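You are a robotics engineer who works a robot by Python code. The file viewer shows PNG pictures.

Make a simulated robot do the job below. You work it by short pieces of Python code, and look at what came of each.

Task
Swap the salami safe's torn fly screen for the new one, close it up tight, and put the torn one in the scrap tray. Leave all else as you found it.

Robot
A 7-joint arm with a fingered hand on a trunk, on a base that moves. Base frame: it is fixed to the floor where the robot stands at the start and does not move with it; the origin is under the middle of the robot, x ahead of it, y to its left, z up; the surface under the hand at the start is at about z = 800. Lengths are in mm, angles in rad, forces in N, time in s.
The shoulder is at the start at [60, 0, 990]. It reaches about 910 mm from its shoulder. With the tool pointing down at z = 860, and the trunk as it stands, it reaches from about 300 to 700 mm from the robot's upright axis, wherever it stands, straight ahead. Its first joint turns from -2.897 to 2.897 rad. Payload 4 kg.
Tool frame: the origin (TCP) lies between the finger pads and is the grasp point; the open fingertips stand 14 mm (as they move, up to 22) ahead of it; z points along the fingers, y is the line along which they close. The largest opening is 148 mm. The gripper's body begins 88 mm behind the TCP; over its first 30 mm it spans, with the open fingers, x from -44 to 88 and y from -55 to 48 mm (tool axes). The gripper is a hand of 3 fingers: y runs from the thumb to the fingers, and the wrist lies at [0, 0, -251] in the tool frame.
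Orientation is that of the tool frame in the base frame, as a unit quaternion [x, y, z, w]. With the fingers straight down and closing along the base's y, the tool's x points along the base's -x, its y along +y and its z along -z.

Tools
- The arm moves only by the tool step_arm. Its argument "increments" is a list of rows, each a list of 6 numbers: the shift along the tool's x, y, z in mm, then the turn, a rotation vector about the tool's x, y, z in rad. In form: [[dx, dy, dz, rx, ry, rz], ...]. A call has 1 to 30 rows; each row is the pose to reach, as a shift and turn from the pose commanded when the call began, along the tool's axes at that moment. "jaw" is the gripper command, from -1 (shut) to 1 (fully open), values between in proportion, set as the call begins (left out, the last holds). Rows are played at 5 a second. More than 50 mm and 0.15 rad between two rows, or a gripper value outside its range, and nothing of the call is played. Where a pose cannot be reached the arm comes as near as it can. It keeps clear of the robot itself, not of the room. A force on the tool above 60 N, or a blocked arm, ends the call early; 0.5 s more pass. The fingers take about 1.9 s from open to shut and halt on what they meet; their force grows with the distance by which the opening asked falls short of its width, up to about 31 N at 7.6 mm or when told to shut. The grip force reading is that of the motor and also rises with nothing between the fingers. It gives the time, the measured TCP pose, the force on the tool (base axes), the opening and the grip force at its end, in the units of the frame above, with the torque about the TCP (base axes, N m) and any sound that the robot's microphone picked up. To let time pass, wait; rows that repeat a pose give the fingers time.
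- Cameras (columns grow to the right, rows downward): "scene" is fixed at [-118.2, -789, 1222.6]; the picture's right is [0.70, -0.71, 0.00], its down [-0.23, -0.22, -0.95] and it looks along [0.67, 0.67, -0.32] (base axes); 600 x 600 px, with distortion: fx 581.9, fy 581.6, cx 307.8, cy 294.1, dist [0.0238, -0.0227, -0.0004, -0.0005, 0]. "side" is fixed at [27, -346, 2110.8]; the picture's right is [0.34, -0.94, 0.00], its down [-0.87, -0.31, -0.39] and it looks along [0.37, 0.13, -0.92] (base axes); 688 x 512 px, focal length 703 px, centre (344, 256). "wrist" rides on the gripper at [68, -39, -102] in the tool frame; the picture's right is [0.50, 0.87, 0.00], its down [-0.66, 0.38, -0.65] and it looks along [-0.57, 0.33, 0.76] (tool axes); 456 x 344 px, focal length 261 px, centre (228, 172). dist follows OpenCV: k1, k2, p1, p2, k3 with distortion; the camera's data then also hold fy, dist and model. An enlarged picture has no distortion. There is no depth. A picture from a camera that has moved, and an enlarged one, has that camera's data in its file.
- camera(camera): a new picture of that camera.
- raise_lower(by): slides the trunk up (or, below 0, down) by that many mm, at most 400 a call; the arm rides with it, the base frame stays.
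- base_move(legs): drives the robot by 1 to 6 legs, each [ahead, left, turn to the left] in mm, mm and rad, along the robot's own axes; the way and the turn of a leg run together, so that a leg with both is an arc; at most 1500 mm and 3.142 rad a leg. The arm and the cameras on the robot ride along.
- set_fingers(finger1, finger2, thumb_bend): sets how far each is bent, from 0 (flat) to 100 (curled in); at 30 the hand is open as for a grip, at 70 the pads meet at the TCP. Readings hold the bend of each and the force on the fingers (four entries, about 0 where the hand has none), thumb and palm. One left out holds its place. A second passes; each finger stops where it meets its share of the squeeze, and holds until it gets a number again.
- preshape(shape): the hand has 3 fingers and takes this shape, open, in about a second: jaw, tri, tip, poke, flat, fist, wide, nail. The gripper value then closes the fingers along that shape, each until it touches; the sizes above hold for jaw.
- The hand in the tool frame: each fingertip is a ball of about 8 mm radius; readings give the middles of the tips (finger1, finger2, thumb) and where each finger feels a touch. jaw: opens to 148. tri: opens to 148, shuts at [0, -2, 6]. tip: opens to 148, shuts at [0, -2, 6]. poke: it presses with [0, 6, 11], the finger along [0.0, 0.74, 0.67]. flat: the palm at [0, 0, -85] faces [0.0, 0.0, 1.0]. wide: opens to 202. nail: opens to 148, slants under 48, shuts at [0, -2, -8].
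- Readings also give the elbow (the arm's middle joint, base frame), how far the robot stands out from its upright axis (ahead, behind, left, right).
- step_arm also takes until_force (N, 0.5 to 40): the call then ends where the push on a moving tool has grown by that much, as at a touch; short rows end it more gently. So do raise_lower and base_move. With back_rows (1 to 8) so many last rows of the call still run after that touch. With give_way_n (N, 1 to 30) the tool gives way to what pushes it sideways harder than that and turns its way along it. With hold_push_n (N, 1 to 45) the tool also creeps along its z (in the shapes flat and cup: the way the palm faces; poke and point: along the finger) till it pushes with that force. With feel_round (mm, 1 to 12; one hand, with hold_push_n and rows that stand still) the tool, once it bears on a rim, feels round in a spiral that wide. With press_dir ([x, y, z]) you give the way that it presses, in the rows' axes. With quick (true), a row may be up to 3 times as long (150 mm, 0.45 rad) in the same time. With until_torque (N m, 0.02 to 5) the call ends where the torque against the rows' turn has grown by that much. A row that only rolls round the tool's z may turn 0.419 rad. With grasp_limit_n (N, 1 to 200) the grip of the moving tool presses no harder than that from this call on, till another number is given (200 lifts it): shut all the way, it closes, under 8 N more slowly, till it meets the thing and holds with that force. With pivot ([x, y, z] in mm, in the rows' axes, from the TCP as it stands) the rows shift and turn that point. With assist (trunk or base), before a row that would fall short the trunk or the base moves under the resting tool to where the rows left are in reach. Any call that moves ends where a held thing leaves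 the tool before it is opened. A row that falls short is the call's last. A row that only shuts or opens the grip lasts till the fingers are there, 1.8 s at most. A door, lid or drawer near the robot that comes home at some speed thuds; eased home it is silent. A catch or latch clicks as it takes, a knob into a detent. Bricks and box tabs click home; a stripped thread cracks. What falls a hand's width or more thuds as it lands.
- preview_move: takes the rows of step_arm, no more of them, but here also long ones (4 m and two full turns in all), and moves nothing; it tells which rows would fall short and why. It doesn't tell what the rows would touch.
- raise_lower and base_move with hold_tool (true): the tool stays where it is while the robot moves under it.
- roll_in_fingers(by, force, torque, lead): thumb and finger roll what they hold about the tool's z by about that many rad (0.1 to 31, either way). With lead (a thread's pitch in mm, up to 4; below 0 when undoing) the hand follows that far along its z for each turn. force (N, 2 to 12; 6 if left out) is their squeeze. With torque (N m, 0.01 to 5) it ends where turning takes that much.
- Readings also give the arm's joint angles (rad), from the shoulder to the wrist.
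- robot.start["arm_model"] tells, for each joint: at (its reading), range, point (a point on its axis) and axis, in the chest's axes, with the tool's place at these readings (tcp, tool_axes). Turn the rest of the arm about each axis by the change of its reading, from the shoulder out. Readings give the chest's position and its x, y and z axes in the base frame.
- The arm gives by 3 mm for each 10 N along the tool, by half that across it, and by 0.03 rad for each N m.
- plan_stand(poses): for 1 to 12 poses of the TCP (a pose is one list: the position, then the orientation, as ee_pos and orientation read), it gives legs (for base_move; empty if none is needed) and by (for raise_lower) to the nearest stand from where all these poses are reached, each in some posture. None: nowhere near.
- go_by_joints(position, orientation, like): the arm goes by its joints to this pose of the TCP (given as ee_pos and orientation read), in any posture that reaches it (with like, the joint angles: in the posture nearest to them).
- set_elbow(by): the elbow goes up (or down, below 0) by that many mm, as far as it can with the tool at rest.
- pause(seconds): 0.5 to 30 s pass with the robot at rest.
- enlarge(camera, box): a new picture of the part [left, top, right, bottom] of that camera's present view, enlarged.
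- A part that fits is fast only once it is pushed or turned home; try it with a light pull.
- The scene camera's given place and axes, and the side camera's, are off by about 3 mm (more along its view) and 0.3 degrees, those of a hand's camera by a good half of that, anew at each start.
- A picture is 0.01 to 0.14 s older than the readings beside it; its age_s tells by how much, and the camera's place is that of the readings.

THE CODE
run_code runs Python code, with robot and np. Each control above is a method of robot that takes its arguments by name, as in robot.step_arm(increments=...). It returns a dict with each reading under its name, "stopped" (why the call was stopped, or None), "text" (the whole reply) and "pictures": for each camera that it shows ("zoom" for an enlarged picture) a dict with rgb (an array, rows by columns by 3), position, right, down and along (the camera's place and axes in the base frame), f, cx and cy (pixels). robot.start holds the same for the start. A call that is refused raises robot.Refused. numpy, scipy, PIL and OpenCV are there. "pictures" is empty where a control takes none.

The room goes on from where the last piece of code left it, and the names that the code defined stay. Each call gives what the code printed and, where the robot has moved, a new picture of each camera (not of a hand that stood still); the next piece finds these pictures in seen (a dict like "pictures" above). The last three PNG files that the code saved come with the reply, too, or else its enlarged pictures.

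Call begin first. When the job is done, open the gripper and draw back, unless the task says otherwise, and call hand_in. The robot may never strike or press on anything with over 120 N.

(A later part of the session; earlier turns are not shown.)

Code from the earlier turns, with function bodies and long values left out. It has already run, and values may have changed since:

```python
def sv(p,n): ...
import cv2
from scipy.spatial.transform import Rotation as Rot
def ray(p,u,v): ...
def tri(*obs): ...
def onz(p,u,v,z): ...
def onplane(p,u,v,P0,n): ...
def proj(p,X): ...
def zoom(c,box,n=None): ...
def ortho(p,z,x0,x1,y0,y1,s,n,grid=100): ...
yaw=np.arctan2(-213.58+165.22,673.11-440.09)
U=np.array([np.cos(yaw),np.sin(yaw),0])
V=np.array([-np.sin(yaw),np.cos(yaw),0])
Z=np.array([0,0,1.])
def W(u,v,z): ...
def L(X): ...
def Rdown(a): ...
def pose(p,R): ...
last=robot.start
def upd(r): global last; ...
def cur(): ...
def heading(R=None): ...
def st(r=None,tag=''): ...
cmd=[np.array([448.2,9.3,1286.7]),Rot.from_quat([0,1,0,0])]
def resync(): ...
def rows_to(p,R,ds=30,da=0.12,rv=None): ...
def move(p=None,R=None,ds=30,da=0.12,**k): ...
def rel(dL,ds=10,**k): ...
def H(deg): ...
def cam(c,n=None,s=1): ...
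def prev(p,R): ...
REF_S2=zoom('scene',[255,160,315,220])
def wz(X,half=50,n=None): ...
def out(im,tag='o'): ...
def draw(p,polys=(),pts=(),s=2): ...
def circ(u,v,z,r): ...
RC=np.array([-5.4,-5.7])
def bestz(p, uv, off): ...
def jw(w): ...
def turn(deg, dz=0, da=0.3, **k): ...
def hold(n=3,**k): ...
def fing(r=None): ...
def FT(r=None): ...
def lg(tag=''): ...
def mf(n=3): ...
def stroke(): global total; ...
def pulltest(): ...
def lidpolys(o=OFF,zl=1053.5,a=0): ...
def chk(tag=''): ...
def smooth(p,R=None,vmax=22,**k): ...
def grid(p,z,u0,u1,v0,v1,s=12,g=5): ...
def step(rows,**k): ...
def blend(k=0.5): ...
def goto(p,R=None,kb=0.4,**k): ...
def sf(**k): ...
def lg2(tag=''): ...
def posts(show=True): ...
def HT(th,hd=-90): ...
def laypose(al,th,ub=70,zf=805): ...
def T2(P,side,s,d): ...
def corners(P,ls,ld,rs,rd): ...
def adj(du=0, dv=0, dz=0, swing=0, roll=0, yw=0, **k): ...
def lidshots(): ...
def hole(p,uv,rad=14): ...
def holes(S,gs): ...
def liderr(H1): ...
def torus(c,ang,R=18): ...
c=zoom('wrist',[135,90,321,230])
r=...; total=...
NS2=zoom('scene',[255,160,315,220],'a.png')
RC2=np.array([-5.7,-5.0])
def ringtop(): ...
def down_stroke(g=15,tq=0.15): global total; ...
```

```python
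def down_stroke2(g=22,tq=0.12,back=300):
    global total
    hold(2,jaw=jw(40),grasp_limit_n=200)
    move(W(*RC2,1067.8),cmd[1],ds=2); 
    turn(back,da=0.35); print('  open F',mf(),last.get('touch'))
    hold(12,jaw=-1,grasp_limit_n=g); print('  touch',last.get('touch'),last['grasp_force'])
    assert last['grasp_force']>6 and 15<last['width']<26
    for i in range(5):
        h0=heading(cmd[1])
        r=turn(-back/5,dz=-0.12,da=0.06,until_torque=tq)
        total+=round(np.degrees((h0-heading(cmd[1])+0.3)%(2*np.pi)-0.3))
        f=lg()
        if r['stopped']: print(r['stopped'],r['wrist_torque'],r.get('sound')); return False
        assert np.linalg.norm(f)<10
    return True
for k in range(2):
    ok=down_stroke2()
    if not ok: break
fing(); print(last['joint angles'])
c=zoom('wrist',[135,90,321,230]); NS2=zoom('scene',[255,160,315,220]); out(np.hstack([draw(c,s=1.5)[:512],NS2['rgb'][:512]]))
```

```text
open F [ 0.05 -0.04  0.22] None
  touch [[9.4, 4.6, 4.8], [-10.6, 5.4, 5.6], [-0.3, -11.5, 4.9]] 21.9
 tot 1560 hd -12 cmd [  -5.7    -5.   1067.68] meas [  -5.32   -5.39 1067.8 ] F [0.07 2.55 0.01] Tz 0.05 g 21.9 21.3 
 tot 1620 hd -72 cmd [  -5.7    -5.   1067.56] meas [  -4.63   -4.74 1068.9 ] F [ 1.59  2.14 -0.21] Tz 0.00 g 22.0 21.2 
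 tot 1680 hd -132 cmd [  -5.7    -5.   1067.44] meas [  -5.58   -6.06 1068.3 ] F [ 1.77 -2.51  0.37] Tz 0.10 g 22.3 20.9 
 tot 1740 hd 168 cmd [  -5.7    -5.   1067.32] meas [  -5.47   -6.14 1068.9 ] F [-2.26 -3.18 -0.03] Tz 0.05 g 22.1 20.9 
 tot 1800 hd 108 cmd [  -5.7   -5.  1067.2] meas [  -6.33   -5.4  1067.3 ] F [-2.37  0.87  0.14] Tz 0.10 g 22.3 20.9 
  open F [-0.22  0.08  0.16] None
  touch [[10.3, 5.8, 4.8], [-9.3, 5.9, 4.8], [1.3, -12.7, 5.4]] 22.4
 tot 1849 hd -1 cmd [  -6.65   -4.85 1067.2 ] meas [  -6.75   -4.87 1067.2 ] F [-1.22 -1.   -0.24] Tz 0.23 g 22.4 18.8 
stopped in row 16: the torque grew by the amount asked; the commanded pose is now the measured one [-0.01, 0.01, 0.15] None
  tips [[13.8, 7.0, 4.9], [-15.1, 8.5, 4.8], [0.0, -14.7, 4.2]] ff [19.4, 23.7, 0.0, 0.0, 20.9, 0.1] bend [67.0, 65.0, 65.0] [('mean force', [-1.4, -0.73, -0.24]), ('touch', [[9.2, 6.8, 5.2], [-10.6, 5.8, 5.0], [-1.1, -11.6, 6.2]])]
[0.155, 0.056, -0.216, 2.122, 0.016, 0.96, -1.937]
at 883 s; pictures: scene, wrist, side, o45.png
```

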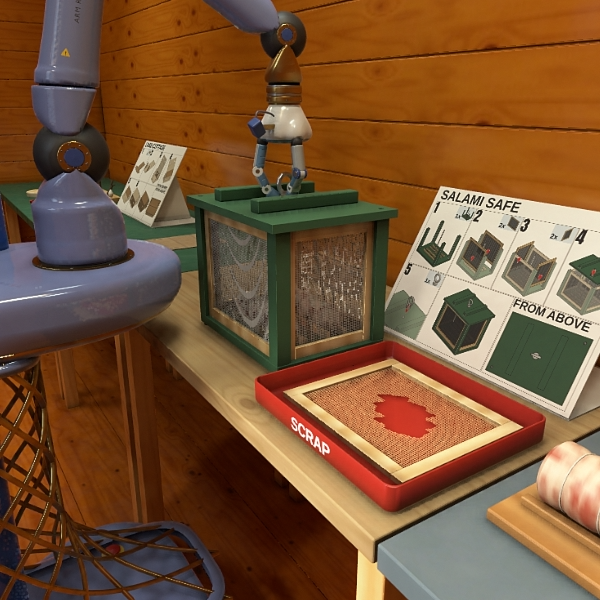

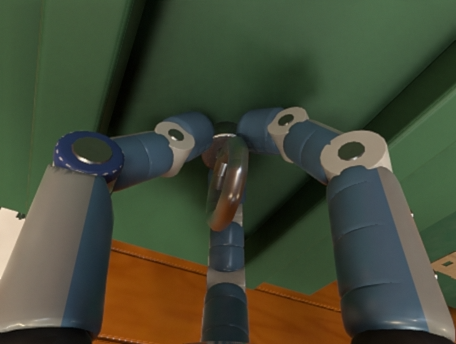

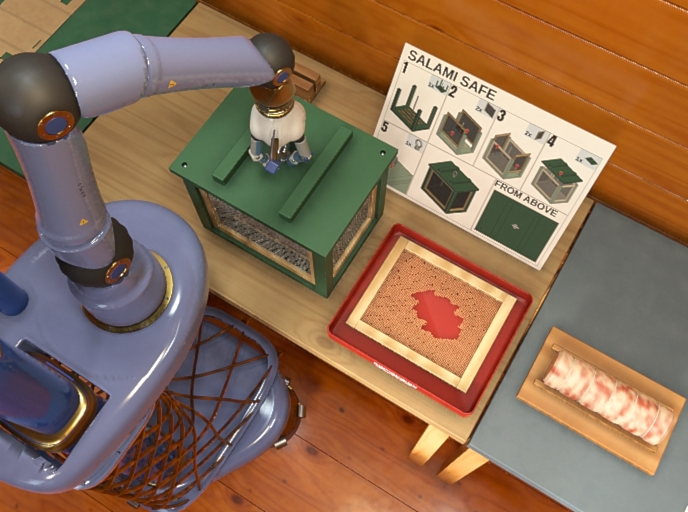

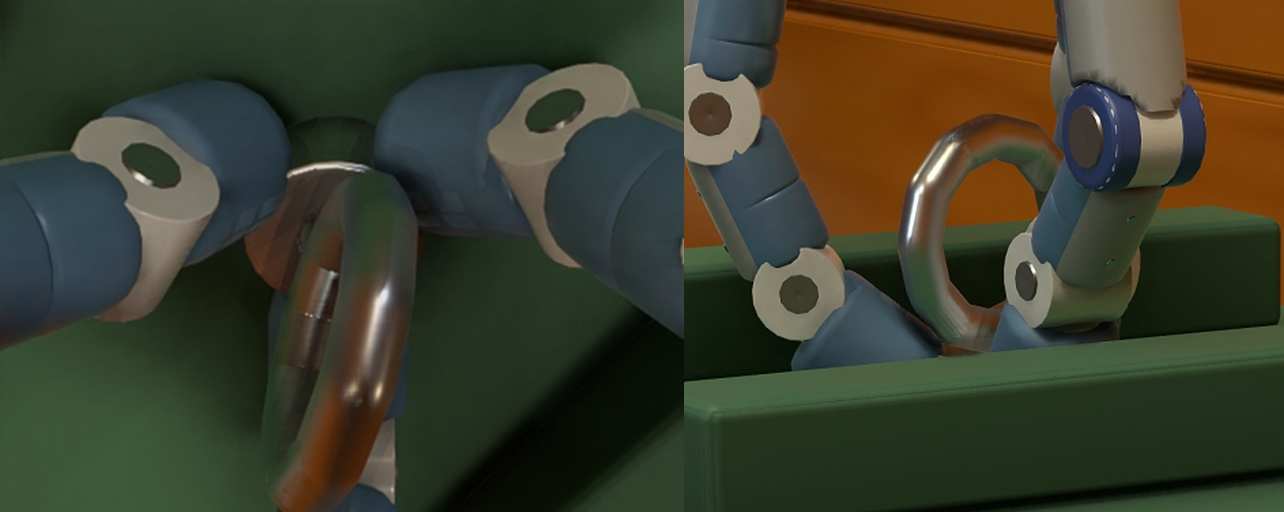

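```python
hold(4,jaw=-1,grasp_limit_n=30)
ims=[]; tl=[]
for i in range(12):
    r=turn(-3,da=0.06); ts=[r['wrist_torque'][2]]
    for j in range(2): ts.append(hold(1)['wrist_torque'][2])
    print(i,'hd %.1f'%np.degrees(heading()-yaw),ts,np.array(last['wrist_force']),last['grasp_force'],r['stopped'],r.get('sound'),last['fingertips'])
    if i%3==0 or np.mean(ts)>0.5: ims.append(zoom('scene',[268,168,304,198])['rgb'][::2,::2])
    if np.mean(ts)>0.5 or np.linalg.norm(last['wrist_force'])>9: break
out(np.hstack(ims))
```

```text
0 hd -3.3 [0.25, 0.24, 0.25] [-3.5 -1.7  0.8] 30.4 None None [[13.2, 6.3, 3.9], [-14.6, 7.6, 4.6], [0.0, -14.7, 4.2]]
1 hd -6.3 [0.24, 0.28, 0.26] [-2.3 -2.4  0.1] 30.1 None None [[13.2, 6.3, 3.9], [-15.6, 8.0, 5.3], [0.0, -14.7, 4.2]]
2 hd -9.7 [0.3, 0.3, 0.31] [-3.4 -2.6 -0.2] 30.3 None None [[13.2, 6.3, 3.9], [-15.6, 8.0, 5.3], [0.0, -14.7, 4.2]]
3 hd -12.4 [0.31, 0.27, 0.33] [-2.6  0.  -0.3] 29.6 None None [[13.2, 6.3, 3.9], [-15.6, 8.0, 5.3], [0.0, -14.7, 4.2]]
4 hd -15.5 [0.36, 0.3, 0.3] [-2.6 -0.4 -0.5] 29.9 None None [[13.2, 6.3, 3.9], [-15.6, 8.0, 5.3], [0.0, -14.7, 4.2]]
5 hd -18.5 [0.29, 0.33, 0.34] [-3.   0.6  0.2] 30.2 None None [[13.1, 8.3, 4.9], [-15.6, 8.0, 5.3], [0.0, -14.7, 4.2]]
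6 hd -21.3 [0.35, 0.32, 0.33] [-4.2 -0.1  0.2] 30.1 None None [[13.1, 8.3, 4.9], [-15.6, 8.0, 5.3], [0.0, -14.7, 4.2]]
7 hd -24.4 [0.4, 0.4, 0.38] [-2.8  1.7  0.4] 30.2 None None [[13.1, 8.3, 4.9], [-15.6, 8.0, 5.3], [0.0, -14.7, 4.2]]
8 hd -27.3 [0.38, 0.42, 0.38] [-2.6  1.5  0.6] 30.1 None None [[13.1, 8.3, 4.9], [-15.6, 8.0, 5.3], [0.0, -14.7, 4.2]]
9 hd -30.5 [0.4, 0.42, 0.39] [-3.1  0.4 -0.4] 29.5 None None [[13.1, 8.3, 4.9], [-14.7, 9.1, 5.5], [0.0, -14.7, 4.2]]
10 hd -33.5 [0.25, 0.2, 0.21] [-2.4  1.5  0.4] 30.1 None None [[12.9, 9.3, 5.3], [-14.7, 8.0, 4.1], [0.0, -14.7, 4.2]]
11 hd -36.7 [0.31, 0.26, 0.27] [-2.4  1.2  0.9] 30.1 None None [[12.1, 9.0, 5.1], [-14.8, 8.9, 4.7], [0.3, -13.5, 5.0]]
at 900 s; pictures: scene, wrist, side, o46.png
```

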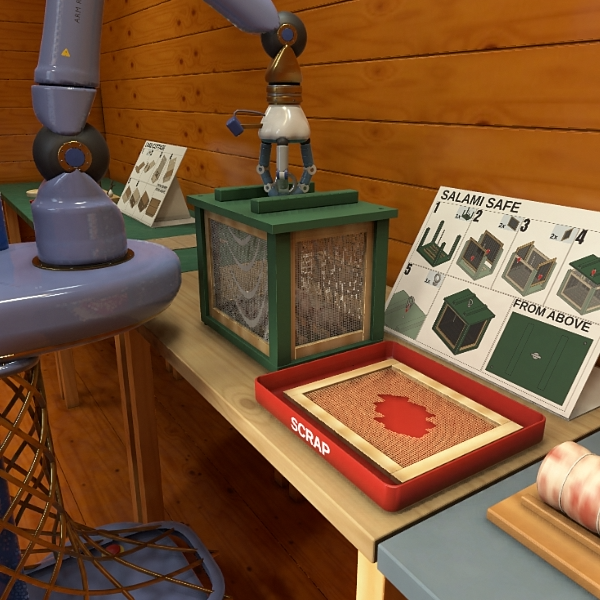

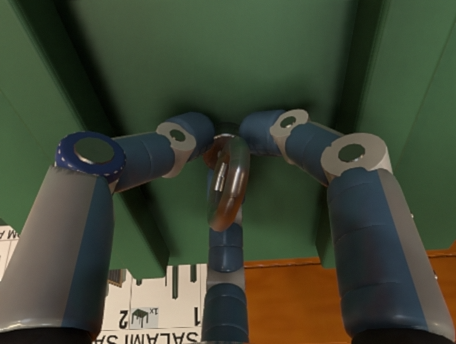

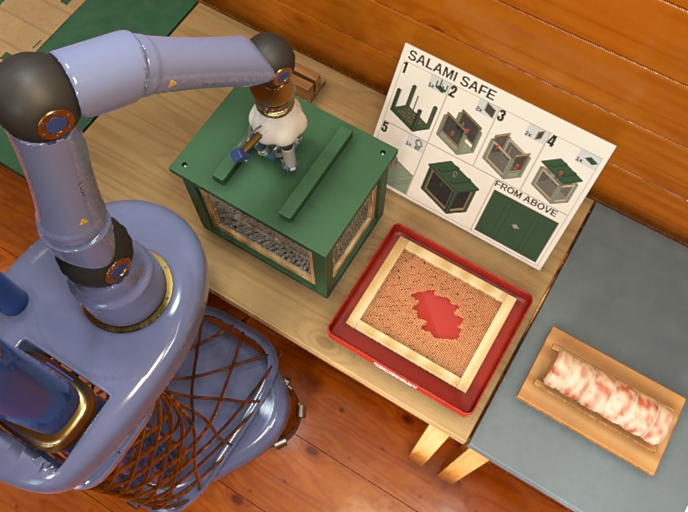

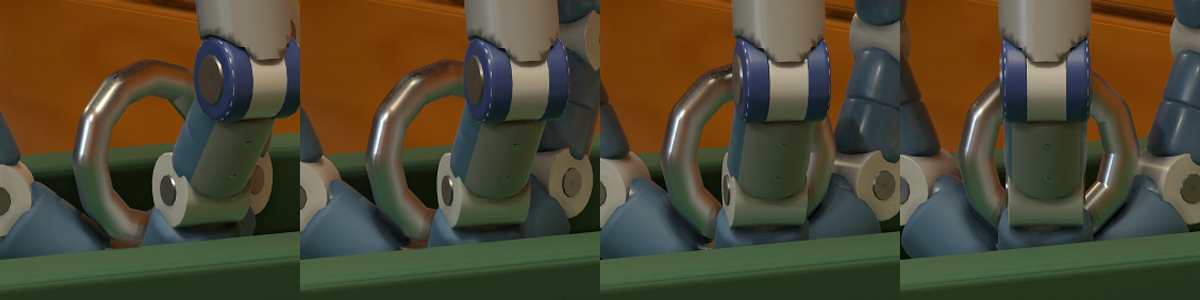

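```python
known=set(robot.start.keys())|{'touch','mean force',"joints allow a turn about the tool's z of"}
def extra(r):
    ex={k:r[k] for k in r if k not in known}
    ls=[l for l in r['text'].split('\n') if not any(l.startswith(k) for k in known)]
    return ex,ls
ims=[zoom('wrist',[168,105,288,195])['rgb']]
for i in range(5):
    r=turn(-3,da=0.06); ts=[r['wrist_torque'][2]]; ex=[extra(r)]
    for j in range(2): r=hold(1); ts.append(r['wrist_torque'][2]); ex.append(extra(r))
    print(i,'hd %.1f'%np.degrees(heading()-yaw),ts,np.array(last['wrist_force']),last['grasp_force'],[e for e in ex if e[0] or e[1]],last['fingertips'])
    if np.mean(ts)>0.5 or np.mean(ts)<0.15: break
ims.append(zoom('wrist',[168,105,288,195])['rgb']); out(np.hstack(ims))
```

```text
0 hd -39.4 [0.32, 0.32, 0.28] [-2.1  1.2  0.7] 29.7 [] [[13.6, 8.2, 5.8], [-14.5, 8.7, 4.9], [0.3, -15.0, 4.6]]
1 hd -42.9 [0.14, 0.2, 0.24] [-0.8 -6.1  1.6] 30.0 [] [[-10.2, 14.4, -3.9], [-7.0, -8.5, -2.2], [-1.0, -14.3, 6.0]]
2 hd -45.5 [0.29, 0.32, 0.28] [-0.7 -6.   2.9] 29.6 [] [[-10.2, 14.4, -3.9], [-7.0, -8.5, -2.2], [-1.0, -14.3, 6.0]]
3 hd -48.7 [0.35, 0.34, 0.37] [-0.9 -6.8  2.8] 30.0 [] [[-10.8, 15.0, -2.9], [-7.0, -8.5, -2.2], [-1.0, -14.3, 6.0]]
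4 hd -51.5 [0.34, 0.37, 0.35] [ 1.4 -9.4  1.1] 30.0 [] [[-10.8, 15.0, -2.9], [-7.0, -8.5, -2.2], [-1.0, -14.3, 6.0]]
at 907 s; pictures: scene, wrist, side, o47.png
```

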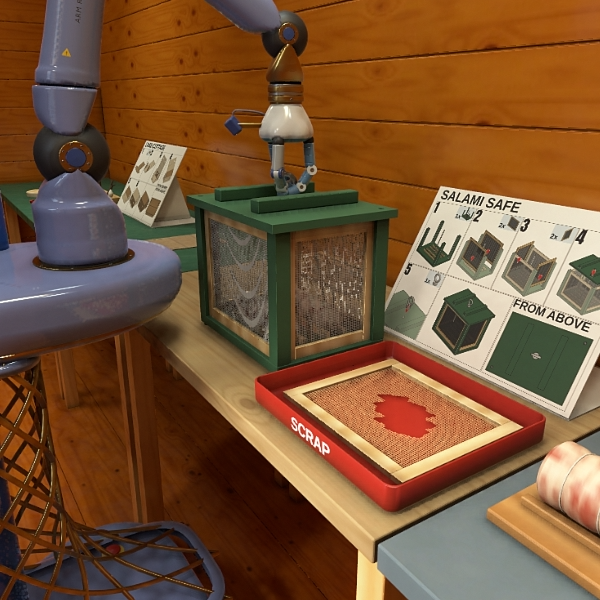

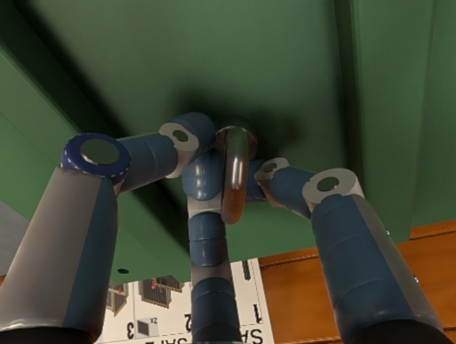

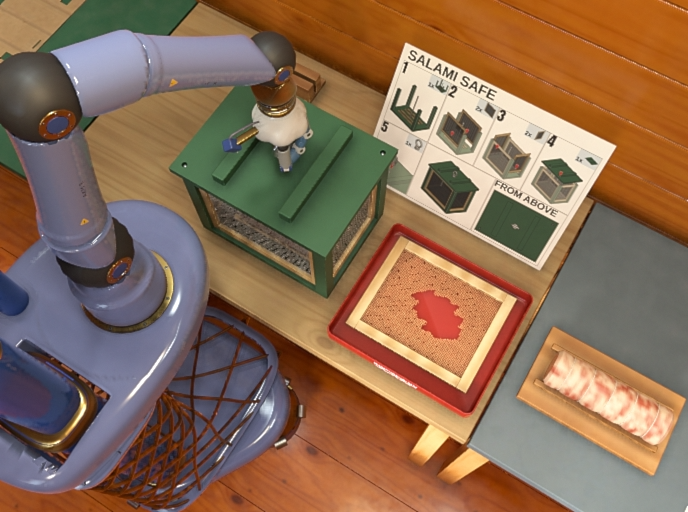

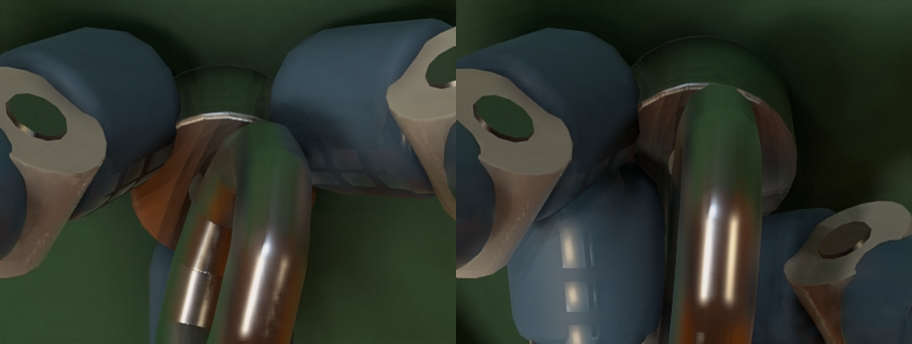

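```python
hold(4,jaw=-1,grasp_limit_n=6); print(mf()); fing()
hold(3,jaw=jw(24)); print(mf()); fing()
hold(3,jaw=jw(46),grasp_limit_n=200); print(mf()); fing()
r=move(W(*RC2,1125),ds=4,until_force=4); blend(0.4); st()
goto(W(*RC2,1115),H(0)); hold(3)
RV2=wz(W(*RC2,1075),45)
NS3=zoom('scene',[255,160,315,220]); out(np.hstack([REF_S2['rgb'],NS3['rgb']]))
out(np.hstack([draw(RV2,[torus([*RC,1086],np.radians(a))],s=1.3) for a in [-15,-25,-35]]))
LS=lidshots(); H2=holes(LS,[(103,130),(456,191),(129,222),(553,197)]); liderr(H2)
```

```text
[ 3.05 -8.49  6.22]
  tips [[-5.5, 15.2, -0.2], [-7.9, -8.0, -0.7], [0.2, -15.6, 8.2]] ff [14.6, 12.4, 0.0, 0.0, 9.5, 0.1] bend [73.0, 74.0, 68.0] [('mean force', [1.26, -8.93, 6.22]), ('touch', [[-4.0, 10.5, 0.8], [-4.6, -7.5, 5.9], [-1.0, -10.2, 5.8]])]
[-0.96  2.65 -0.03]
  tips [[17.6, 10.9, 5.6], [-16.9, 9.5, 5.7], [0.1, -21.4, 6.1]] ff [3.7, 0.0, 0.1, 0.0, 0.0, 0.1] bend [63.0, 64.0, 64.0] [('mean force', [-0.4, 2.79, -0.03]), ('touch', [[13.8, 7.7, 5.4], None, None])]
[-0.21  0.23  0.09]
  tips [[27.1, 14.8, 6.3], [-27.1, 14.7, 6.1], [0.2, -30.4, 7.0]] ff [0.0, 0.0, 0.0, 0.1, 0.0, 0.1] bend [57.0, 58.0, 58.0] [('mean force', [-0.16, 0.27, 0.09])]
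 t 918.5 L [  -4.98   -6.04 1127.2 ] hd -52.3 zax [   0.49   -4.45 -999.99] F [-0.64 -0.34  0.2 ] T [0.02 0.01 0.  ] w 45.5 g 0.1 stop None
(np.float64(102.5), np.float64(130.0)) (np.float64(455.5), np.float64(192.5)) (np.float64(129.5), np.float64(223.5)) (np.float64(553.0), np.float64(197.0))
[-101.47  139.14 1047.59] [1.8, 1.8] [ 101.38 -141.7  1045.84] [1.9, 1.9]
FL [-0.78 -0.32  0.08] BR [-0.46 -0.07 -0.23] ctr [-0.62 -0.2  -0.08] yaw 0.0665696103205005
at 922 s; pictures: scene, wrist, side, o48.png, o49.png
```

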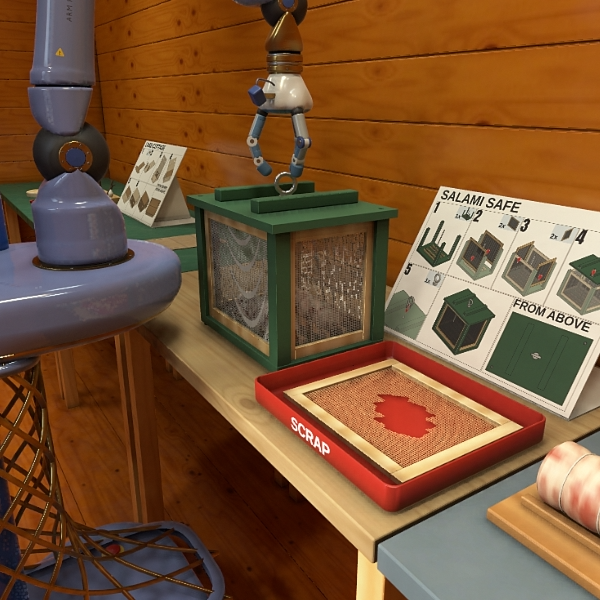

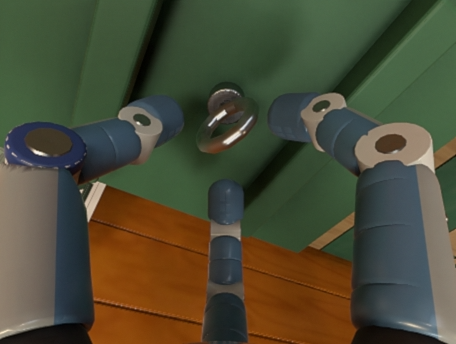

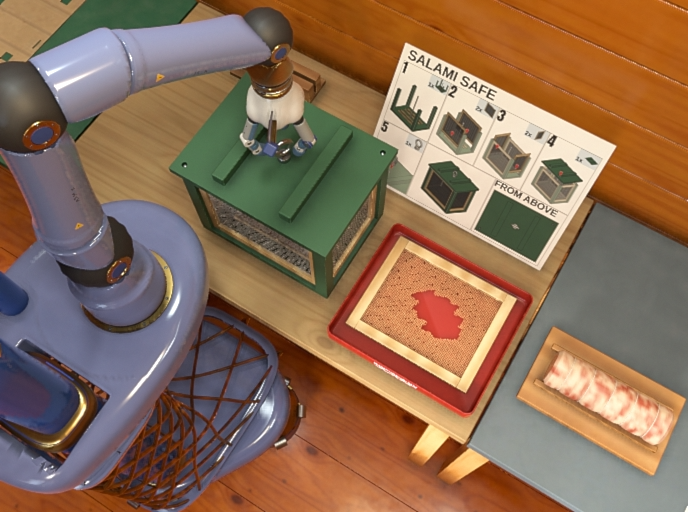

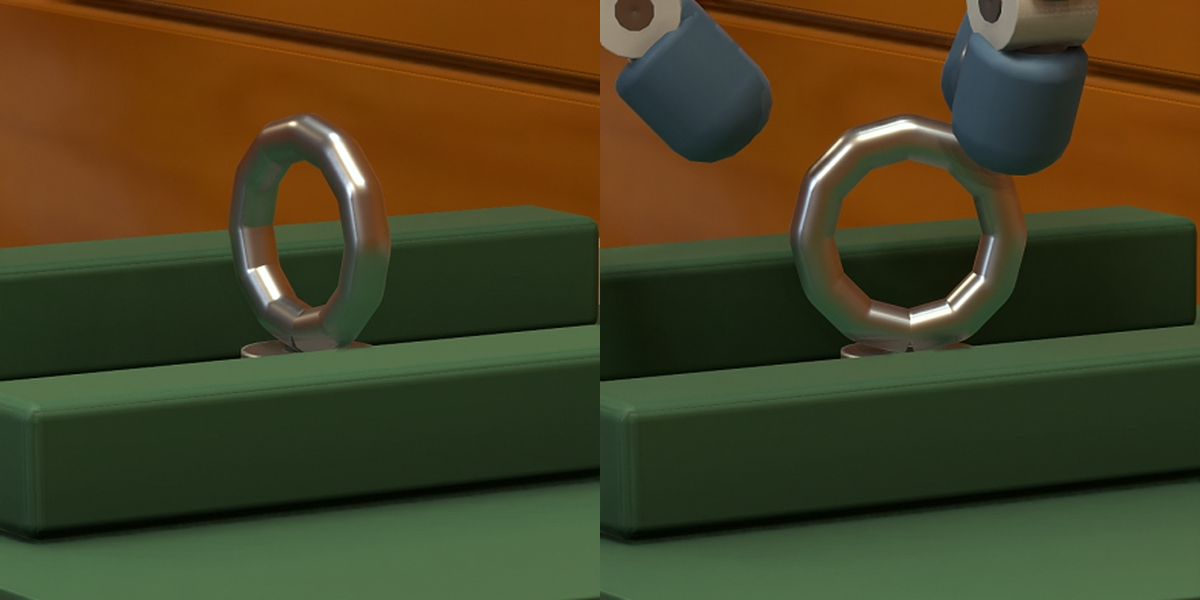

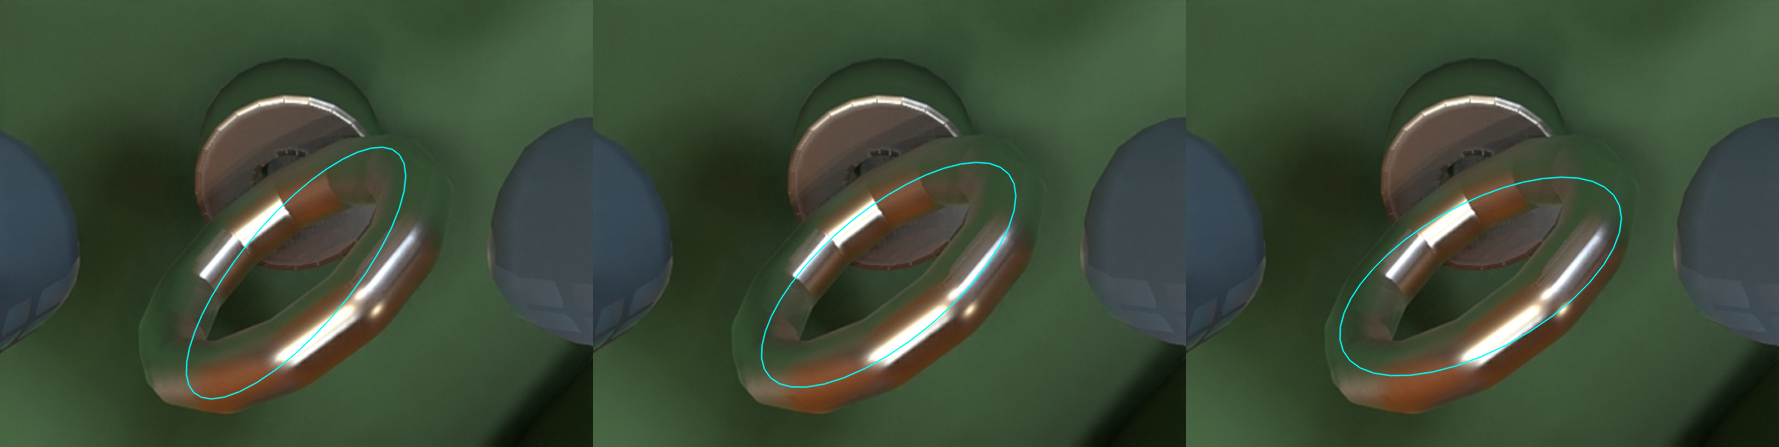

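```python
def avgzoom(n=4): return np.mean([zoom('scene',[255,160,315,220])['rgb'].astype(float) for _ in range(n)],0)
goto(W(*RC2,1160),H(0)); NS4=avgzoom()
A=REF_S2['rgb'].astype(float); B=NS4
def edge(im,x0,x1,y0,y1,f):
    p=f(im[y0:y1,x0:x1]).mean(1); d=np.abs(np.gradient(p)); i=int(np.argmax(d)); s=slice(max(i-3,0),i+4)
    return y0+(d[s]*np.arange(len(d))[s]).sum()/d[s].sum()
rg=lambda a:a[...,0]-a[...,1]; lum=lambda a:a.mean(-1)
for x in [246,252,258,264]: print('collar rim',x,edge(A,x,x+6,332,352,rg),edge(B,x,x+6,332,352,rg))
for x in [100,180,420]: print('batten',x,edge(A,x,x+10,325,380,lum),edge(B,x,x+10,325,380,lum))
out(cv2.resize(np.vstack([A[325:375,230:390],B[325:375,230:390]]).astype('uint8'),None,fx=6,fy=6,interpolation=cv2.INTER_CUBIC))
out(cv2.resize(np.hstack([A[100:140,260:350],B[100:140,260:350]]).astype('uint8'),None,fx=6,fy=6,interpolation=cv2.INTER_CUBIC))
```

```text
collar rim 246 344.32311977715875 344.53237900477166
collar rim 252 342.82102272727275 343.3252885624344
collar rim 258 341.59627329192546 342.6666666666667
collar rim 264 340.740625 344.40714285714284
batten 100 370.7921727395412 370.89469013459546
batten 180 363.0319012504008 363.6236742424242
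batten 420 340.09321756225427 340.7275929549902
at 923 s; pictures: scene, wrist, side, o50.png, o51.png
```

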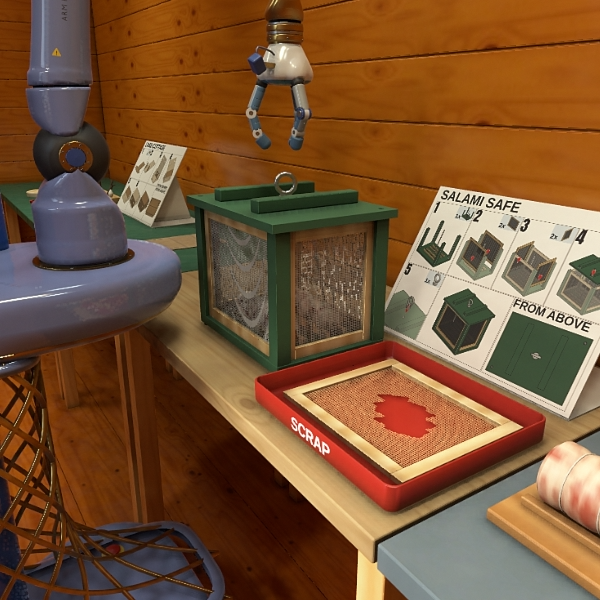

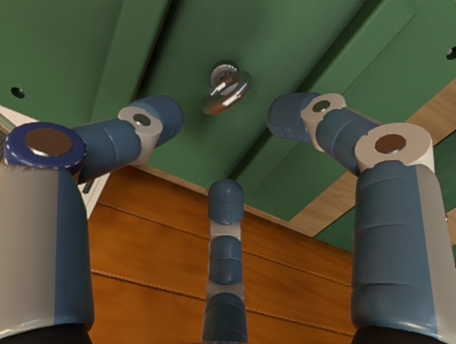

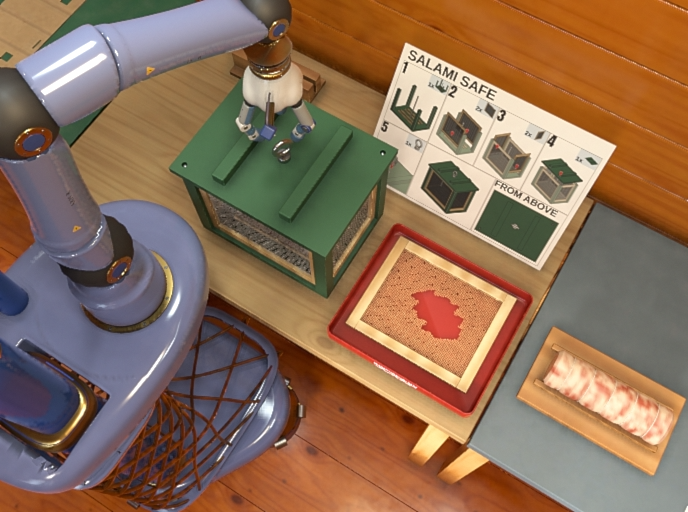

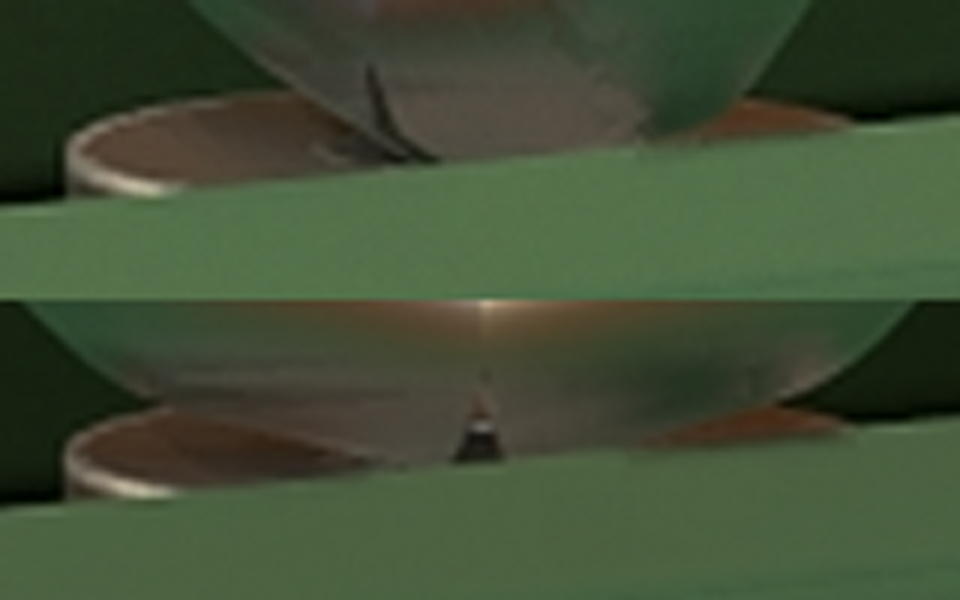

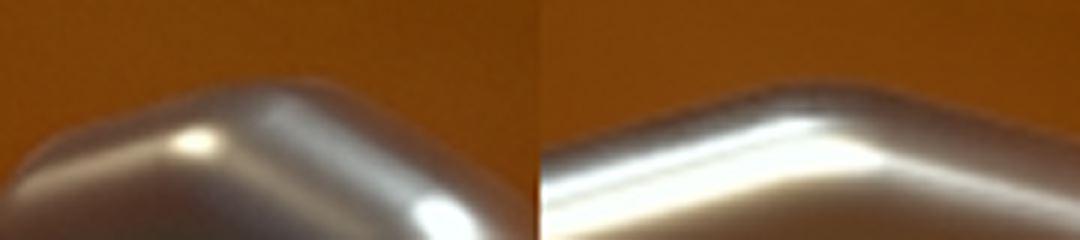

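```python
PV=np.array([-10.95,-6.3,0]); AX=np.array([-5.6,-5.3])
def lever(hd,z):
    R=H(hd); return W(*AX,z)-R.apply(PV),R
goto(*lever(-31,1130),jaw=jw(35)); fing()
r=move(*lever(-31,1092),ds=3,until_force=2); st(); fing()
def axT(r):
    R=Rot.from_quat(r['orientation']); d=-R.apply(PV)/1000
    return r['wrist_torque'][2]+np.cross(d,r['wrist_force'])[2]
zoom('wrist',[135,70,321,210],'a.png'); zoom('scene',[255,150,315,210],'b.png')
```

```text
tips [[21.9, 12.4, 5.5], [-21.9, 13.6, 4.9], [0.0, -25.2, 6.6]] ff [0.0, 0.0, 0.0, 0.1, 0.0, 0.1] bend [61.0, 61.0, 60.0] []
 t 927.4 L [ -11.42    6.31 1091.3 ] hd -31.1 zax [  -5.24    4.95 -999.97] F [ 0.16  0.24 -0.3 ] T [-0.01 -0.   -0.03] w 35.7 g 0.1 stop None
  tips [[21.9, 12.4, 5.5], [-21.9, 13.6, 4.9], [0.0, -25.2, 6.6]] ff [0.0, 0.0, 0.0, 0.1, 0.1, 0.0] bend [61.0, 61.0, 60.0] []
at 927 s; pictures: scene, wrist, side, a.png, b.png
```

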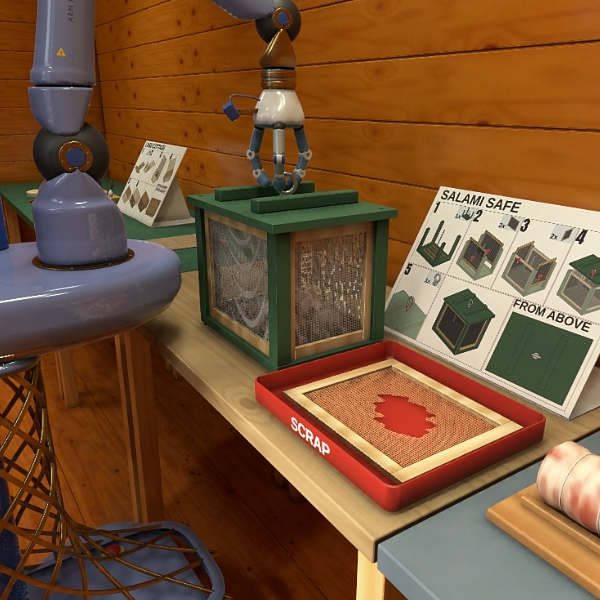

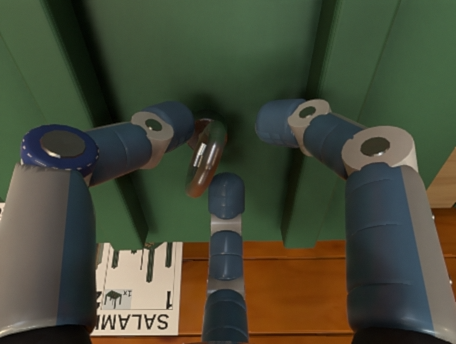

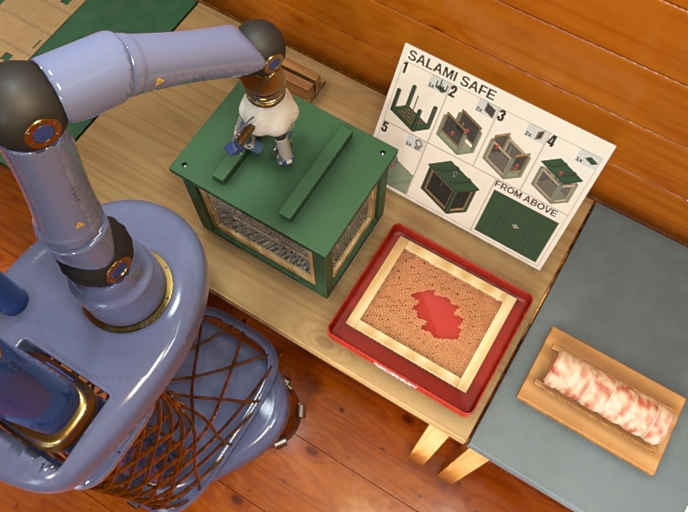

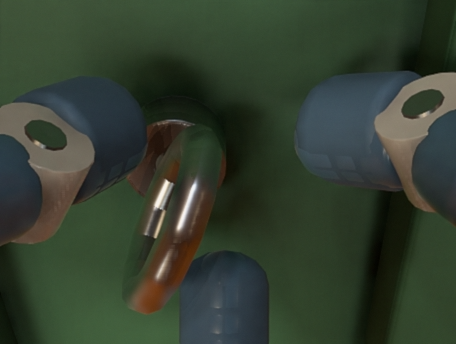

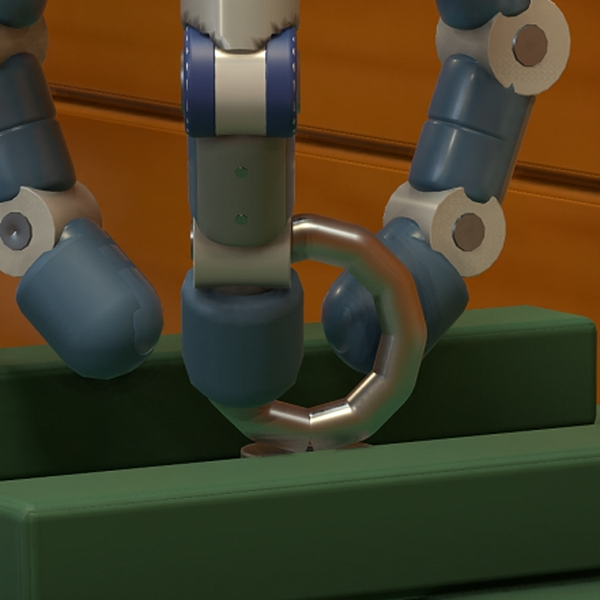

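```python
turn(-12,da=0.05,pivot=[float(x) for x in PV],until_force=3)
ims=[]
for i in range(22):
    r=turn(-3,da=0.06,pivot=[float(x) for x in PV]); ts=[axT(r)]; ex=[extra(r)]
    for j in range(2): r=hold(1); ts.append(axT(r)); ex.append(extra(r))
    F=np.array(r['wrist_force'])@np.array([U,V,Z]).T
    print(i,'hd %.1f'%np.degrees(heading()-yaw),'T %.2f'%np.mean(ts),F,r['finger forces'][:5],r['fingertips'][1:],r.get('touch'),[e for e in ex if e[0] or e[1]])
    if i%4==0: ims.append(zoom('wrist',[150,90,270,210])['rgb'])
    if np.mean(ts)>0.6 or np.linalg.norm(F)>9 or any(e[0] or e[1] for e in ex): break
    if np.linalg.norm(F[:2])>3: rel([*(F[:2]*0.2),0])
    if i>8 and np.mean(ts)<0.1: break
ims.append(zoom('wrist',[150,90,270,210])['rgb']); out(np.hstack([m[::2,::2] for m in ims]))
```

```text
0 hd -46.0 T -0.01 [-0.82  0.03 -0.3 ] [0.0, 0.1, 0.1, 0.1, 0.0] [[-21.9, 13.6, 4.9], [0.0, -25.2, 6.6]] None []
1 hd -48.9 T -0.00 [-0.88 -0.69  0.  ] [0.0, 0.1, 0.1, 0.0, 0.1] [[-21.9, 13.6, 4.9], [0.0, -25.2, 6.6]] None []
2 hd -51.8 T -0.01 [-0.25 -0.26  0.1 ] [0.1, 0.1, 0.0, 0.0, 0.0] [[-21.9, 13.6, 4.9], [0.0, -25.2, 6.6]] None []
3 hd -54.6 T 0.00 [ 0.14 -0.18 -0.1 ] [0.1, 0.1, 0.0, 0.1, 0.1] [[-21.9, 13.6, 4.9], [0.0, -25.2, 6.6]] None []
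4 hd -57.7 T 0.01 [1.31 1.09 0.5 ] [0.1, 1.1, 0.0, 0.1, 0.3] [[-22.3, 13.0, 5.9], [0.5, -25.8, 6.6]] [None, [-23.4, 7.2, 7.1], None] []
5 hd -60.5 T 0.06 [ 0.82  0.99 -0.3 ] [0.0, 2.0, 0.0, 0.0, 0.8] [[-22.3, 13.0, 5.9], [0.5, -25.8, 6.6]] [None, [-24.6, 6.8, 5.2], [1.6, -18.9, 5.8]] []
6 hd -63.6 T 0.12 [-0.42  1.04 -0.9 ] [0.0, 4.0, 0.1, 0.0, 3.5] [[-22.3, 13.0, 5.9], [0.7, -25.4, 6.0]] [None, [-22.8, 7.8, 6.6], [0.8, -20.3, 5.7]] []
7 hd -66.3 T 0.21 [0.37 0.18 0.3 ] [0.0, 6.8, 0.1, 0.1, 6.4] [[-20.7, 13.8, 6.0], [-0.5, -25.8, 6.5]] [None, [-23.1, 7.5, 6.8], [1.3, -21.4, 6.5]] []
8 hd -69.4 T 0.30 [ 0.12 -0.59 -0.1 ] [0.1, 8.8, 0.0, 0.0, 8.6] [[-21.9, 14.8, 5.8], [-0.5, -25.8, 6.5]] [None, [-22.8, 9.1, 5.3], [0.7, -19.4, 5.2]] []
9 hd -72.1 T 0.32 [0.11 0.43 1.  ] [0.0, 9.9, 0.0, 0.1, 9.3] [[-21.9, 13.4, 6.0], [-0.5, -25.8, 6.5]] [None, [-22.5, 8.2, 6.5], [0.7, -20.9, 6.3]] []
10 hd -75.2 T 0.34 [-0.05  1.73  0.9 ] [0.0, 10.6, 0.0, 0.0, 10.6] [[-21.9, 13.4, 6.0], [-0.5, -25.8, 6.5]] [None, [-23.2, 7.8, 5.5], [0.9, -20.7, 6.5]] []
11 hd -78.0 T 0.37 [0.66 3.2  0.8 ] [0.0, 12.0, 0.0, 0.0, 10.5] [[-21.9, 13.4, 6.0], [-0.5, -25.8, 6.5]] [None, [-23.2, 8.8, 6.3], [1.8, -21.3, 6.7]] []
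12 hd -81.2 T 0.38 [-0.89  1.35 -0.3 ] [0.0, 11.8, 0.1, 0.1, 11.7] [[-21.9, 13.4, 6.0], [-0.5, -25.8, 6.5]] [None, [-22.9, 8.6, 6.2], [1.0, -20.6, 5.6]] []
13 hd -84.0 T 0.39 [-0.49  0.41  0.8 ] [0.0, 12.4, 0.1, 0.0, 12.1] [[-21.9, 13.4, 6.0], [-0.5, -25.8, 6.5]] [None, [-22.3, 7.6, 5.9], [1.6, -21.4, 6.4]] []
14 hd -86.9 T 0.42 [-0.35 -0.28 -0.4 ] [0.1, 12.8, 0.0, 0.1, 13.2] [[-21.9, 13.4, 6.0], [-0.5, -25.8, 6.5]] [None, [-23.1, 8.5, 6.1], [1.2, -21.9, 5.4]] []
15 hd -90.2 T 0.42 [-1.57  0.69  0.3 ] [0.0, 12.8, 0.0, 0.0, 14.1] [[-21.9, 13.4, 6.0], [-0.5, -25.8, 6.5]] [None, [-22.4, 8.6, 5.8], [1.2, -20.9, 6.5]] []
16 hd -92.8 T 0.47 [-1.61  0.89  0.2 ] [0.1, 13.5, 0.0, 0.0, 14.6] [[-21.9, 13.4, 6.0], [-0.5, -25.8, 6.5]] [None, [-23.4, 8.0, 5.8], [1.4, -21.1, 6.2]] []
17 hd -95.9 T 0.50 [-0.45  0.21  0.7 ] [0.0, 14.8, 0.1, 0.1, 15.2] [[-21.9, 13.4, 6.0], [-0.5, -25.8, 6.5]] [None, [-22.9, 7.8, 6.5], [0.9, -20.9, 6.1]] []
18 hd -99.1 T 0.49 [-1.75  0.56  0.8 ] [0.0, 15.0, 0.0, 0.0, 15.8] [[-21.9, 13.4, 6.0], [-0.5, -25.8, 6.5]] [None, [-22.8, 8.5, 6.1], [1.0, -21.4, 5.7]] []
19 hd -101.5 T 0.52 [-1.53 -0.52  0.6 ] [0.0, 16.0, 0.1, 0.1, 16.8] [[-21.9, 13.4, 6.0], [-0.5, -25.8, 6.5]] [None, [-22.9, 7.9, 6.3], [1.4, -21.3, 5.6]] []
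20 hd -104.7 T 0.54 [-2.41 -0.7  -0.5 ] [0.1, 16.2, 0.0, 0.1, 17.4] [[-21.9, 13.4, 6.0], [-0.5, -25.8, 6.5]] [None, [-22.5, 7.3, 6.3], [0.8, -21.1, 5.6]] []
21 hd -107.8 T 0.56 [-1.49  0.3   0.4 ] [0.1, 17.4, 0.0, 0.1, 17.7] [[-21.9, 13.4, 6.0], [-0.5, -25.8, 6.5]] [None, [-22.6, 8.8, 5.6], [0.3, -20.6, 5.9]] []
at 960 s; pictures: scene, wrist, side, o52.png
```

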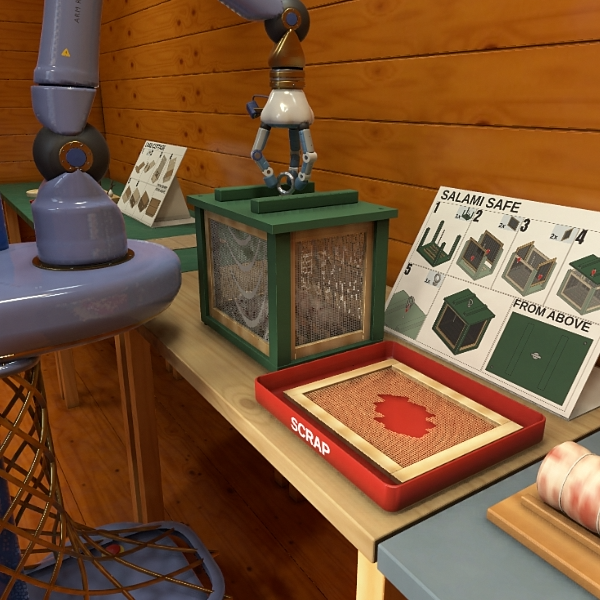

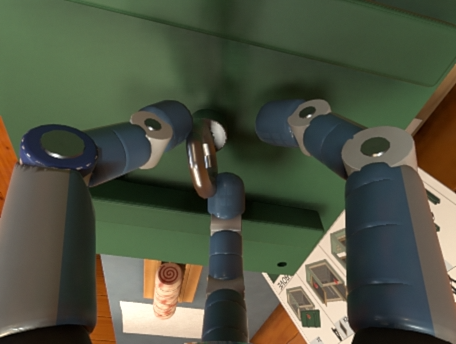

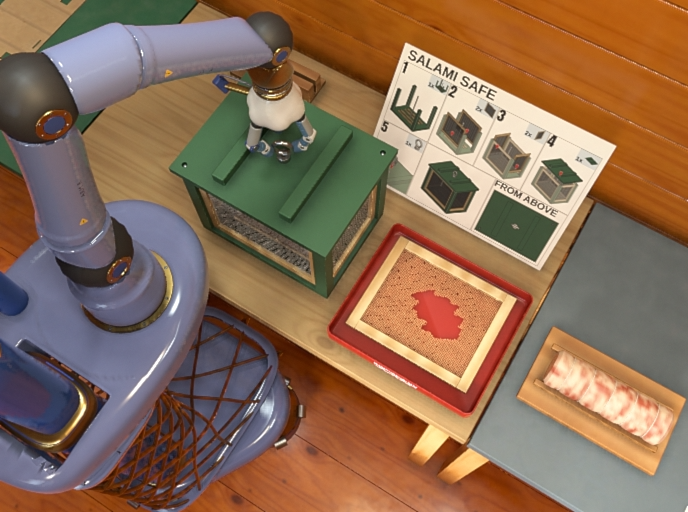

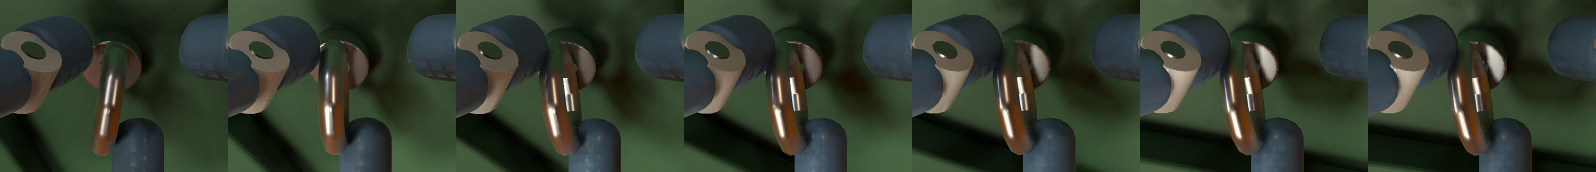

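```python
prevT=0.56
for i in range(8):
    r=turn(-3,da=0.06,pivot=[float(x) for x in PV]); ts=[axT(r)]; ex=[extra(r)]
    for j in range(2): r=hold(1); ts.append(axT(r)); ex.append(extra(r))
    F=np.array(r['wrist_force'])@np.array([U,V,Z]).T; T=np.mean(ts)
    print(i,'hd %.1f'%np.degrees(heading()-yaw),'T %.2f'%T,F,r['finger forces'][:5],[e for e in ex if e[0] or e[1]])
    if T>0.7 or T<prevT-0.08 or np.linalg.norm(F)>9 or any(e[0] or e[1] for e in ex): break
    prevT=T
    if np.linalg.norm(F[:2])>3: rel([*(F[:2]*0.2),0])
r=turn(30,da=0.06,pivot=[float(x) for x in PV]); print(mf(),last['finger forces'])
r=rel([0,0,60],ds=4,until_force=3); st()
NS5=zoom('scene',[255,160,315,220]); out(np.hstack([REF_S2['rgb'],NS5['rgb']]))
```

```text
0 hd -110.8 T 0.59 [-1.1   0.38  0.5 ] [0.0, 18.5, 0.1, 0.0, 19.2] []
1 hd -113.6 T 0.61 [0.17 0.65 1.  ] [0.0, 19.5, 0.0, 0.0, 19.4] []
2 hd -116.7 T 0.65 [ 0.37  0.18 -0.4 ] [0.0, 19.6, 0.1, 0.0, 19.9] []
3 hd -119.5 T 0.66 [ 0.69  0.14 -0.1 ] [0.0, 20.9, 0.0, 0.0, 20.2] []
4 hd -122.6 T 0.70 [0.66 0.75 0.3 ] [0.0, 21.7, 0.0, 0.0, 21.3] []
5 hd -125.5 T 0.71 [ 0.88 -0.33  0.1 ] [0.0, 22.8, 0.1, 0.1, 21.4] []
[ 4.12 -2.08 -1.05] [0.1, 2.4, 0.0, 0.0, 0.0, 0.0]
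 t 975.3 L [   2.47    5.31 1153.7 ] hd -96.9 zax [    1.47    -1.35 -1000.  ] F [0.01 0.92 0.2 ] T [0.02 0.   0.  ] w 35.5 g 0.0 stop None
at 975 s; pictures: scene, wrist, side, o53.png
```

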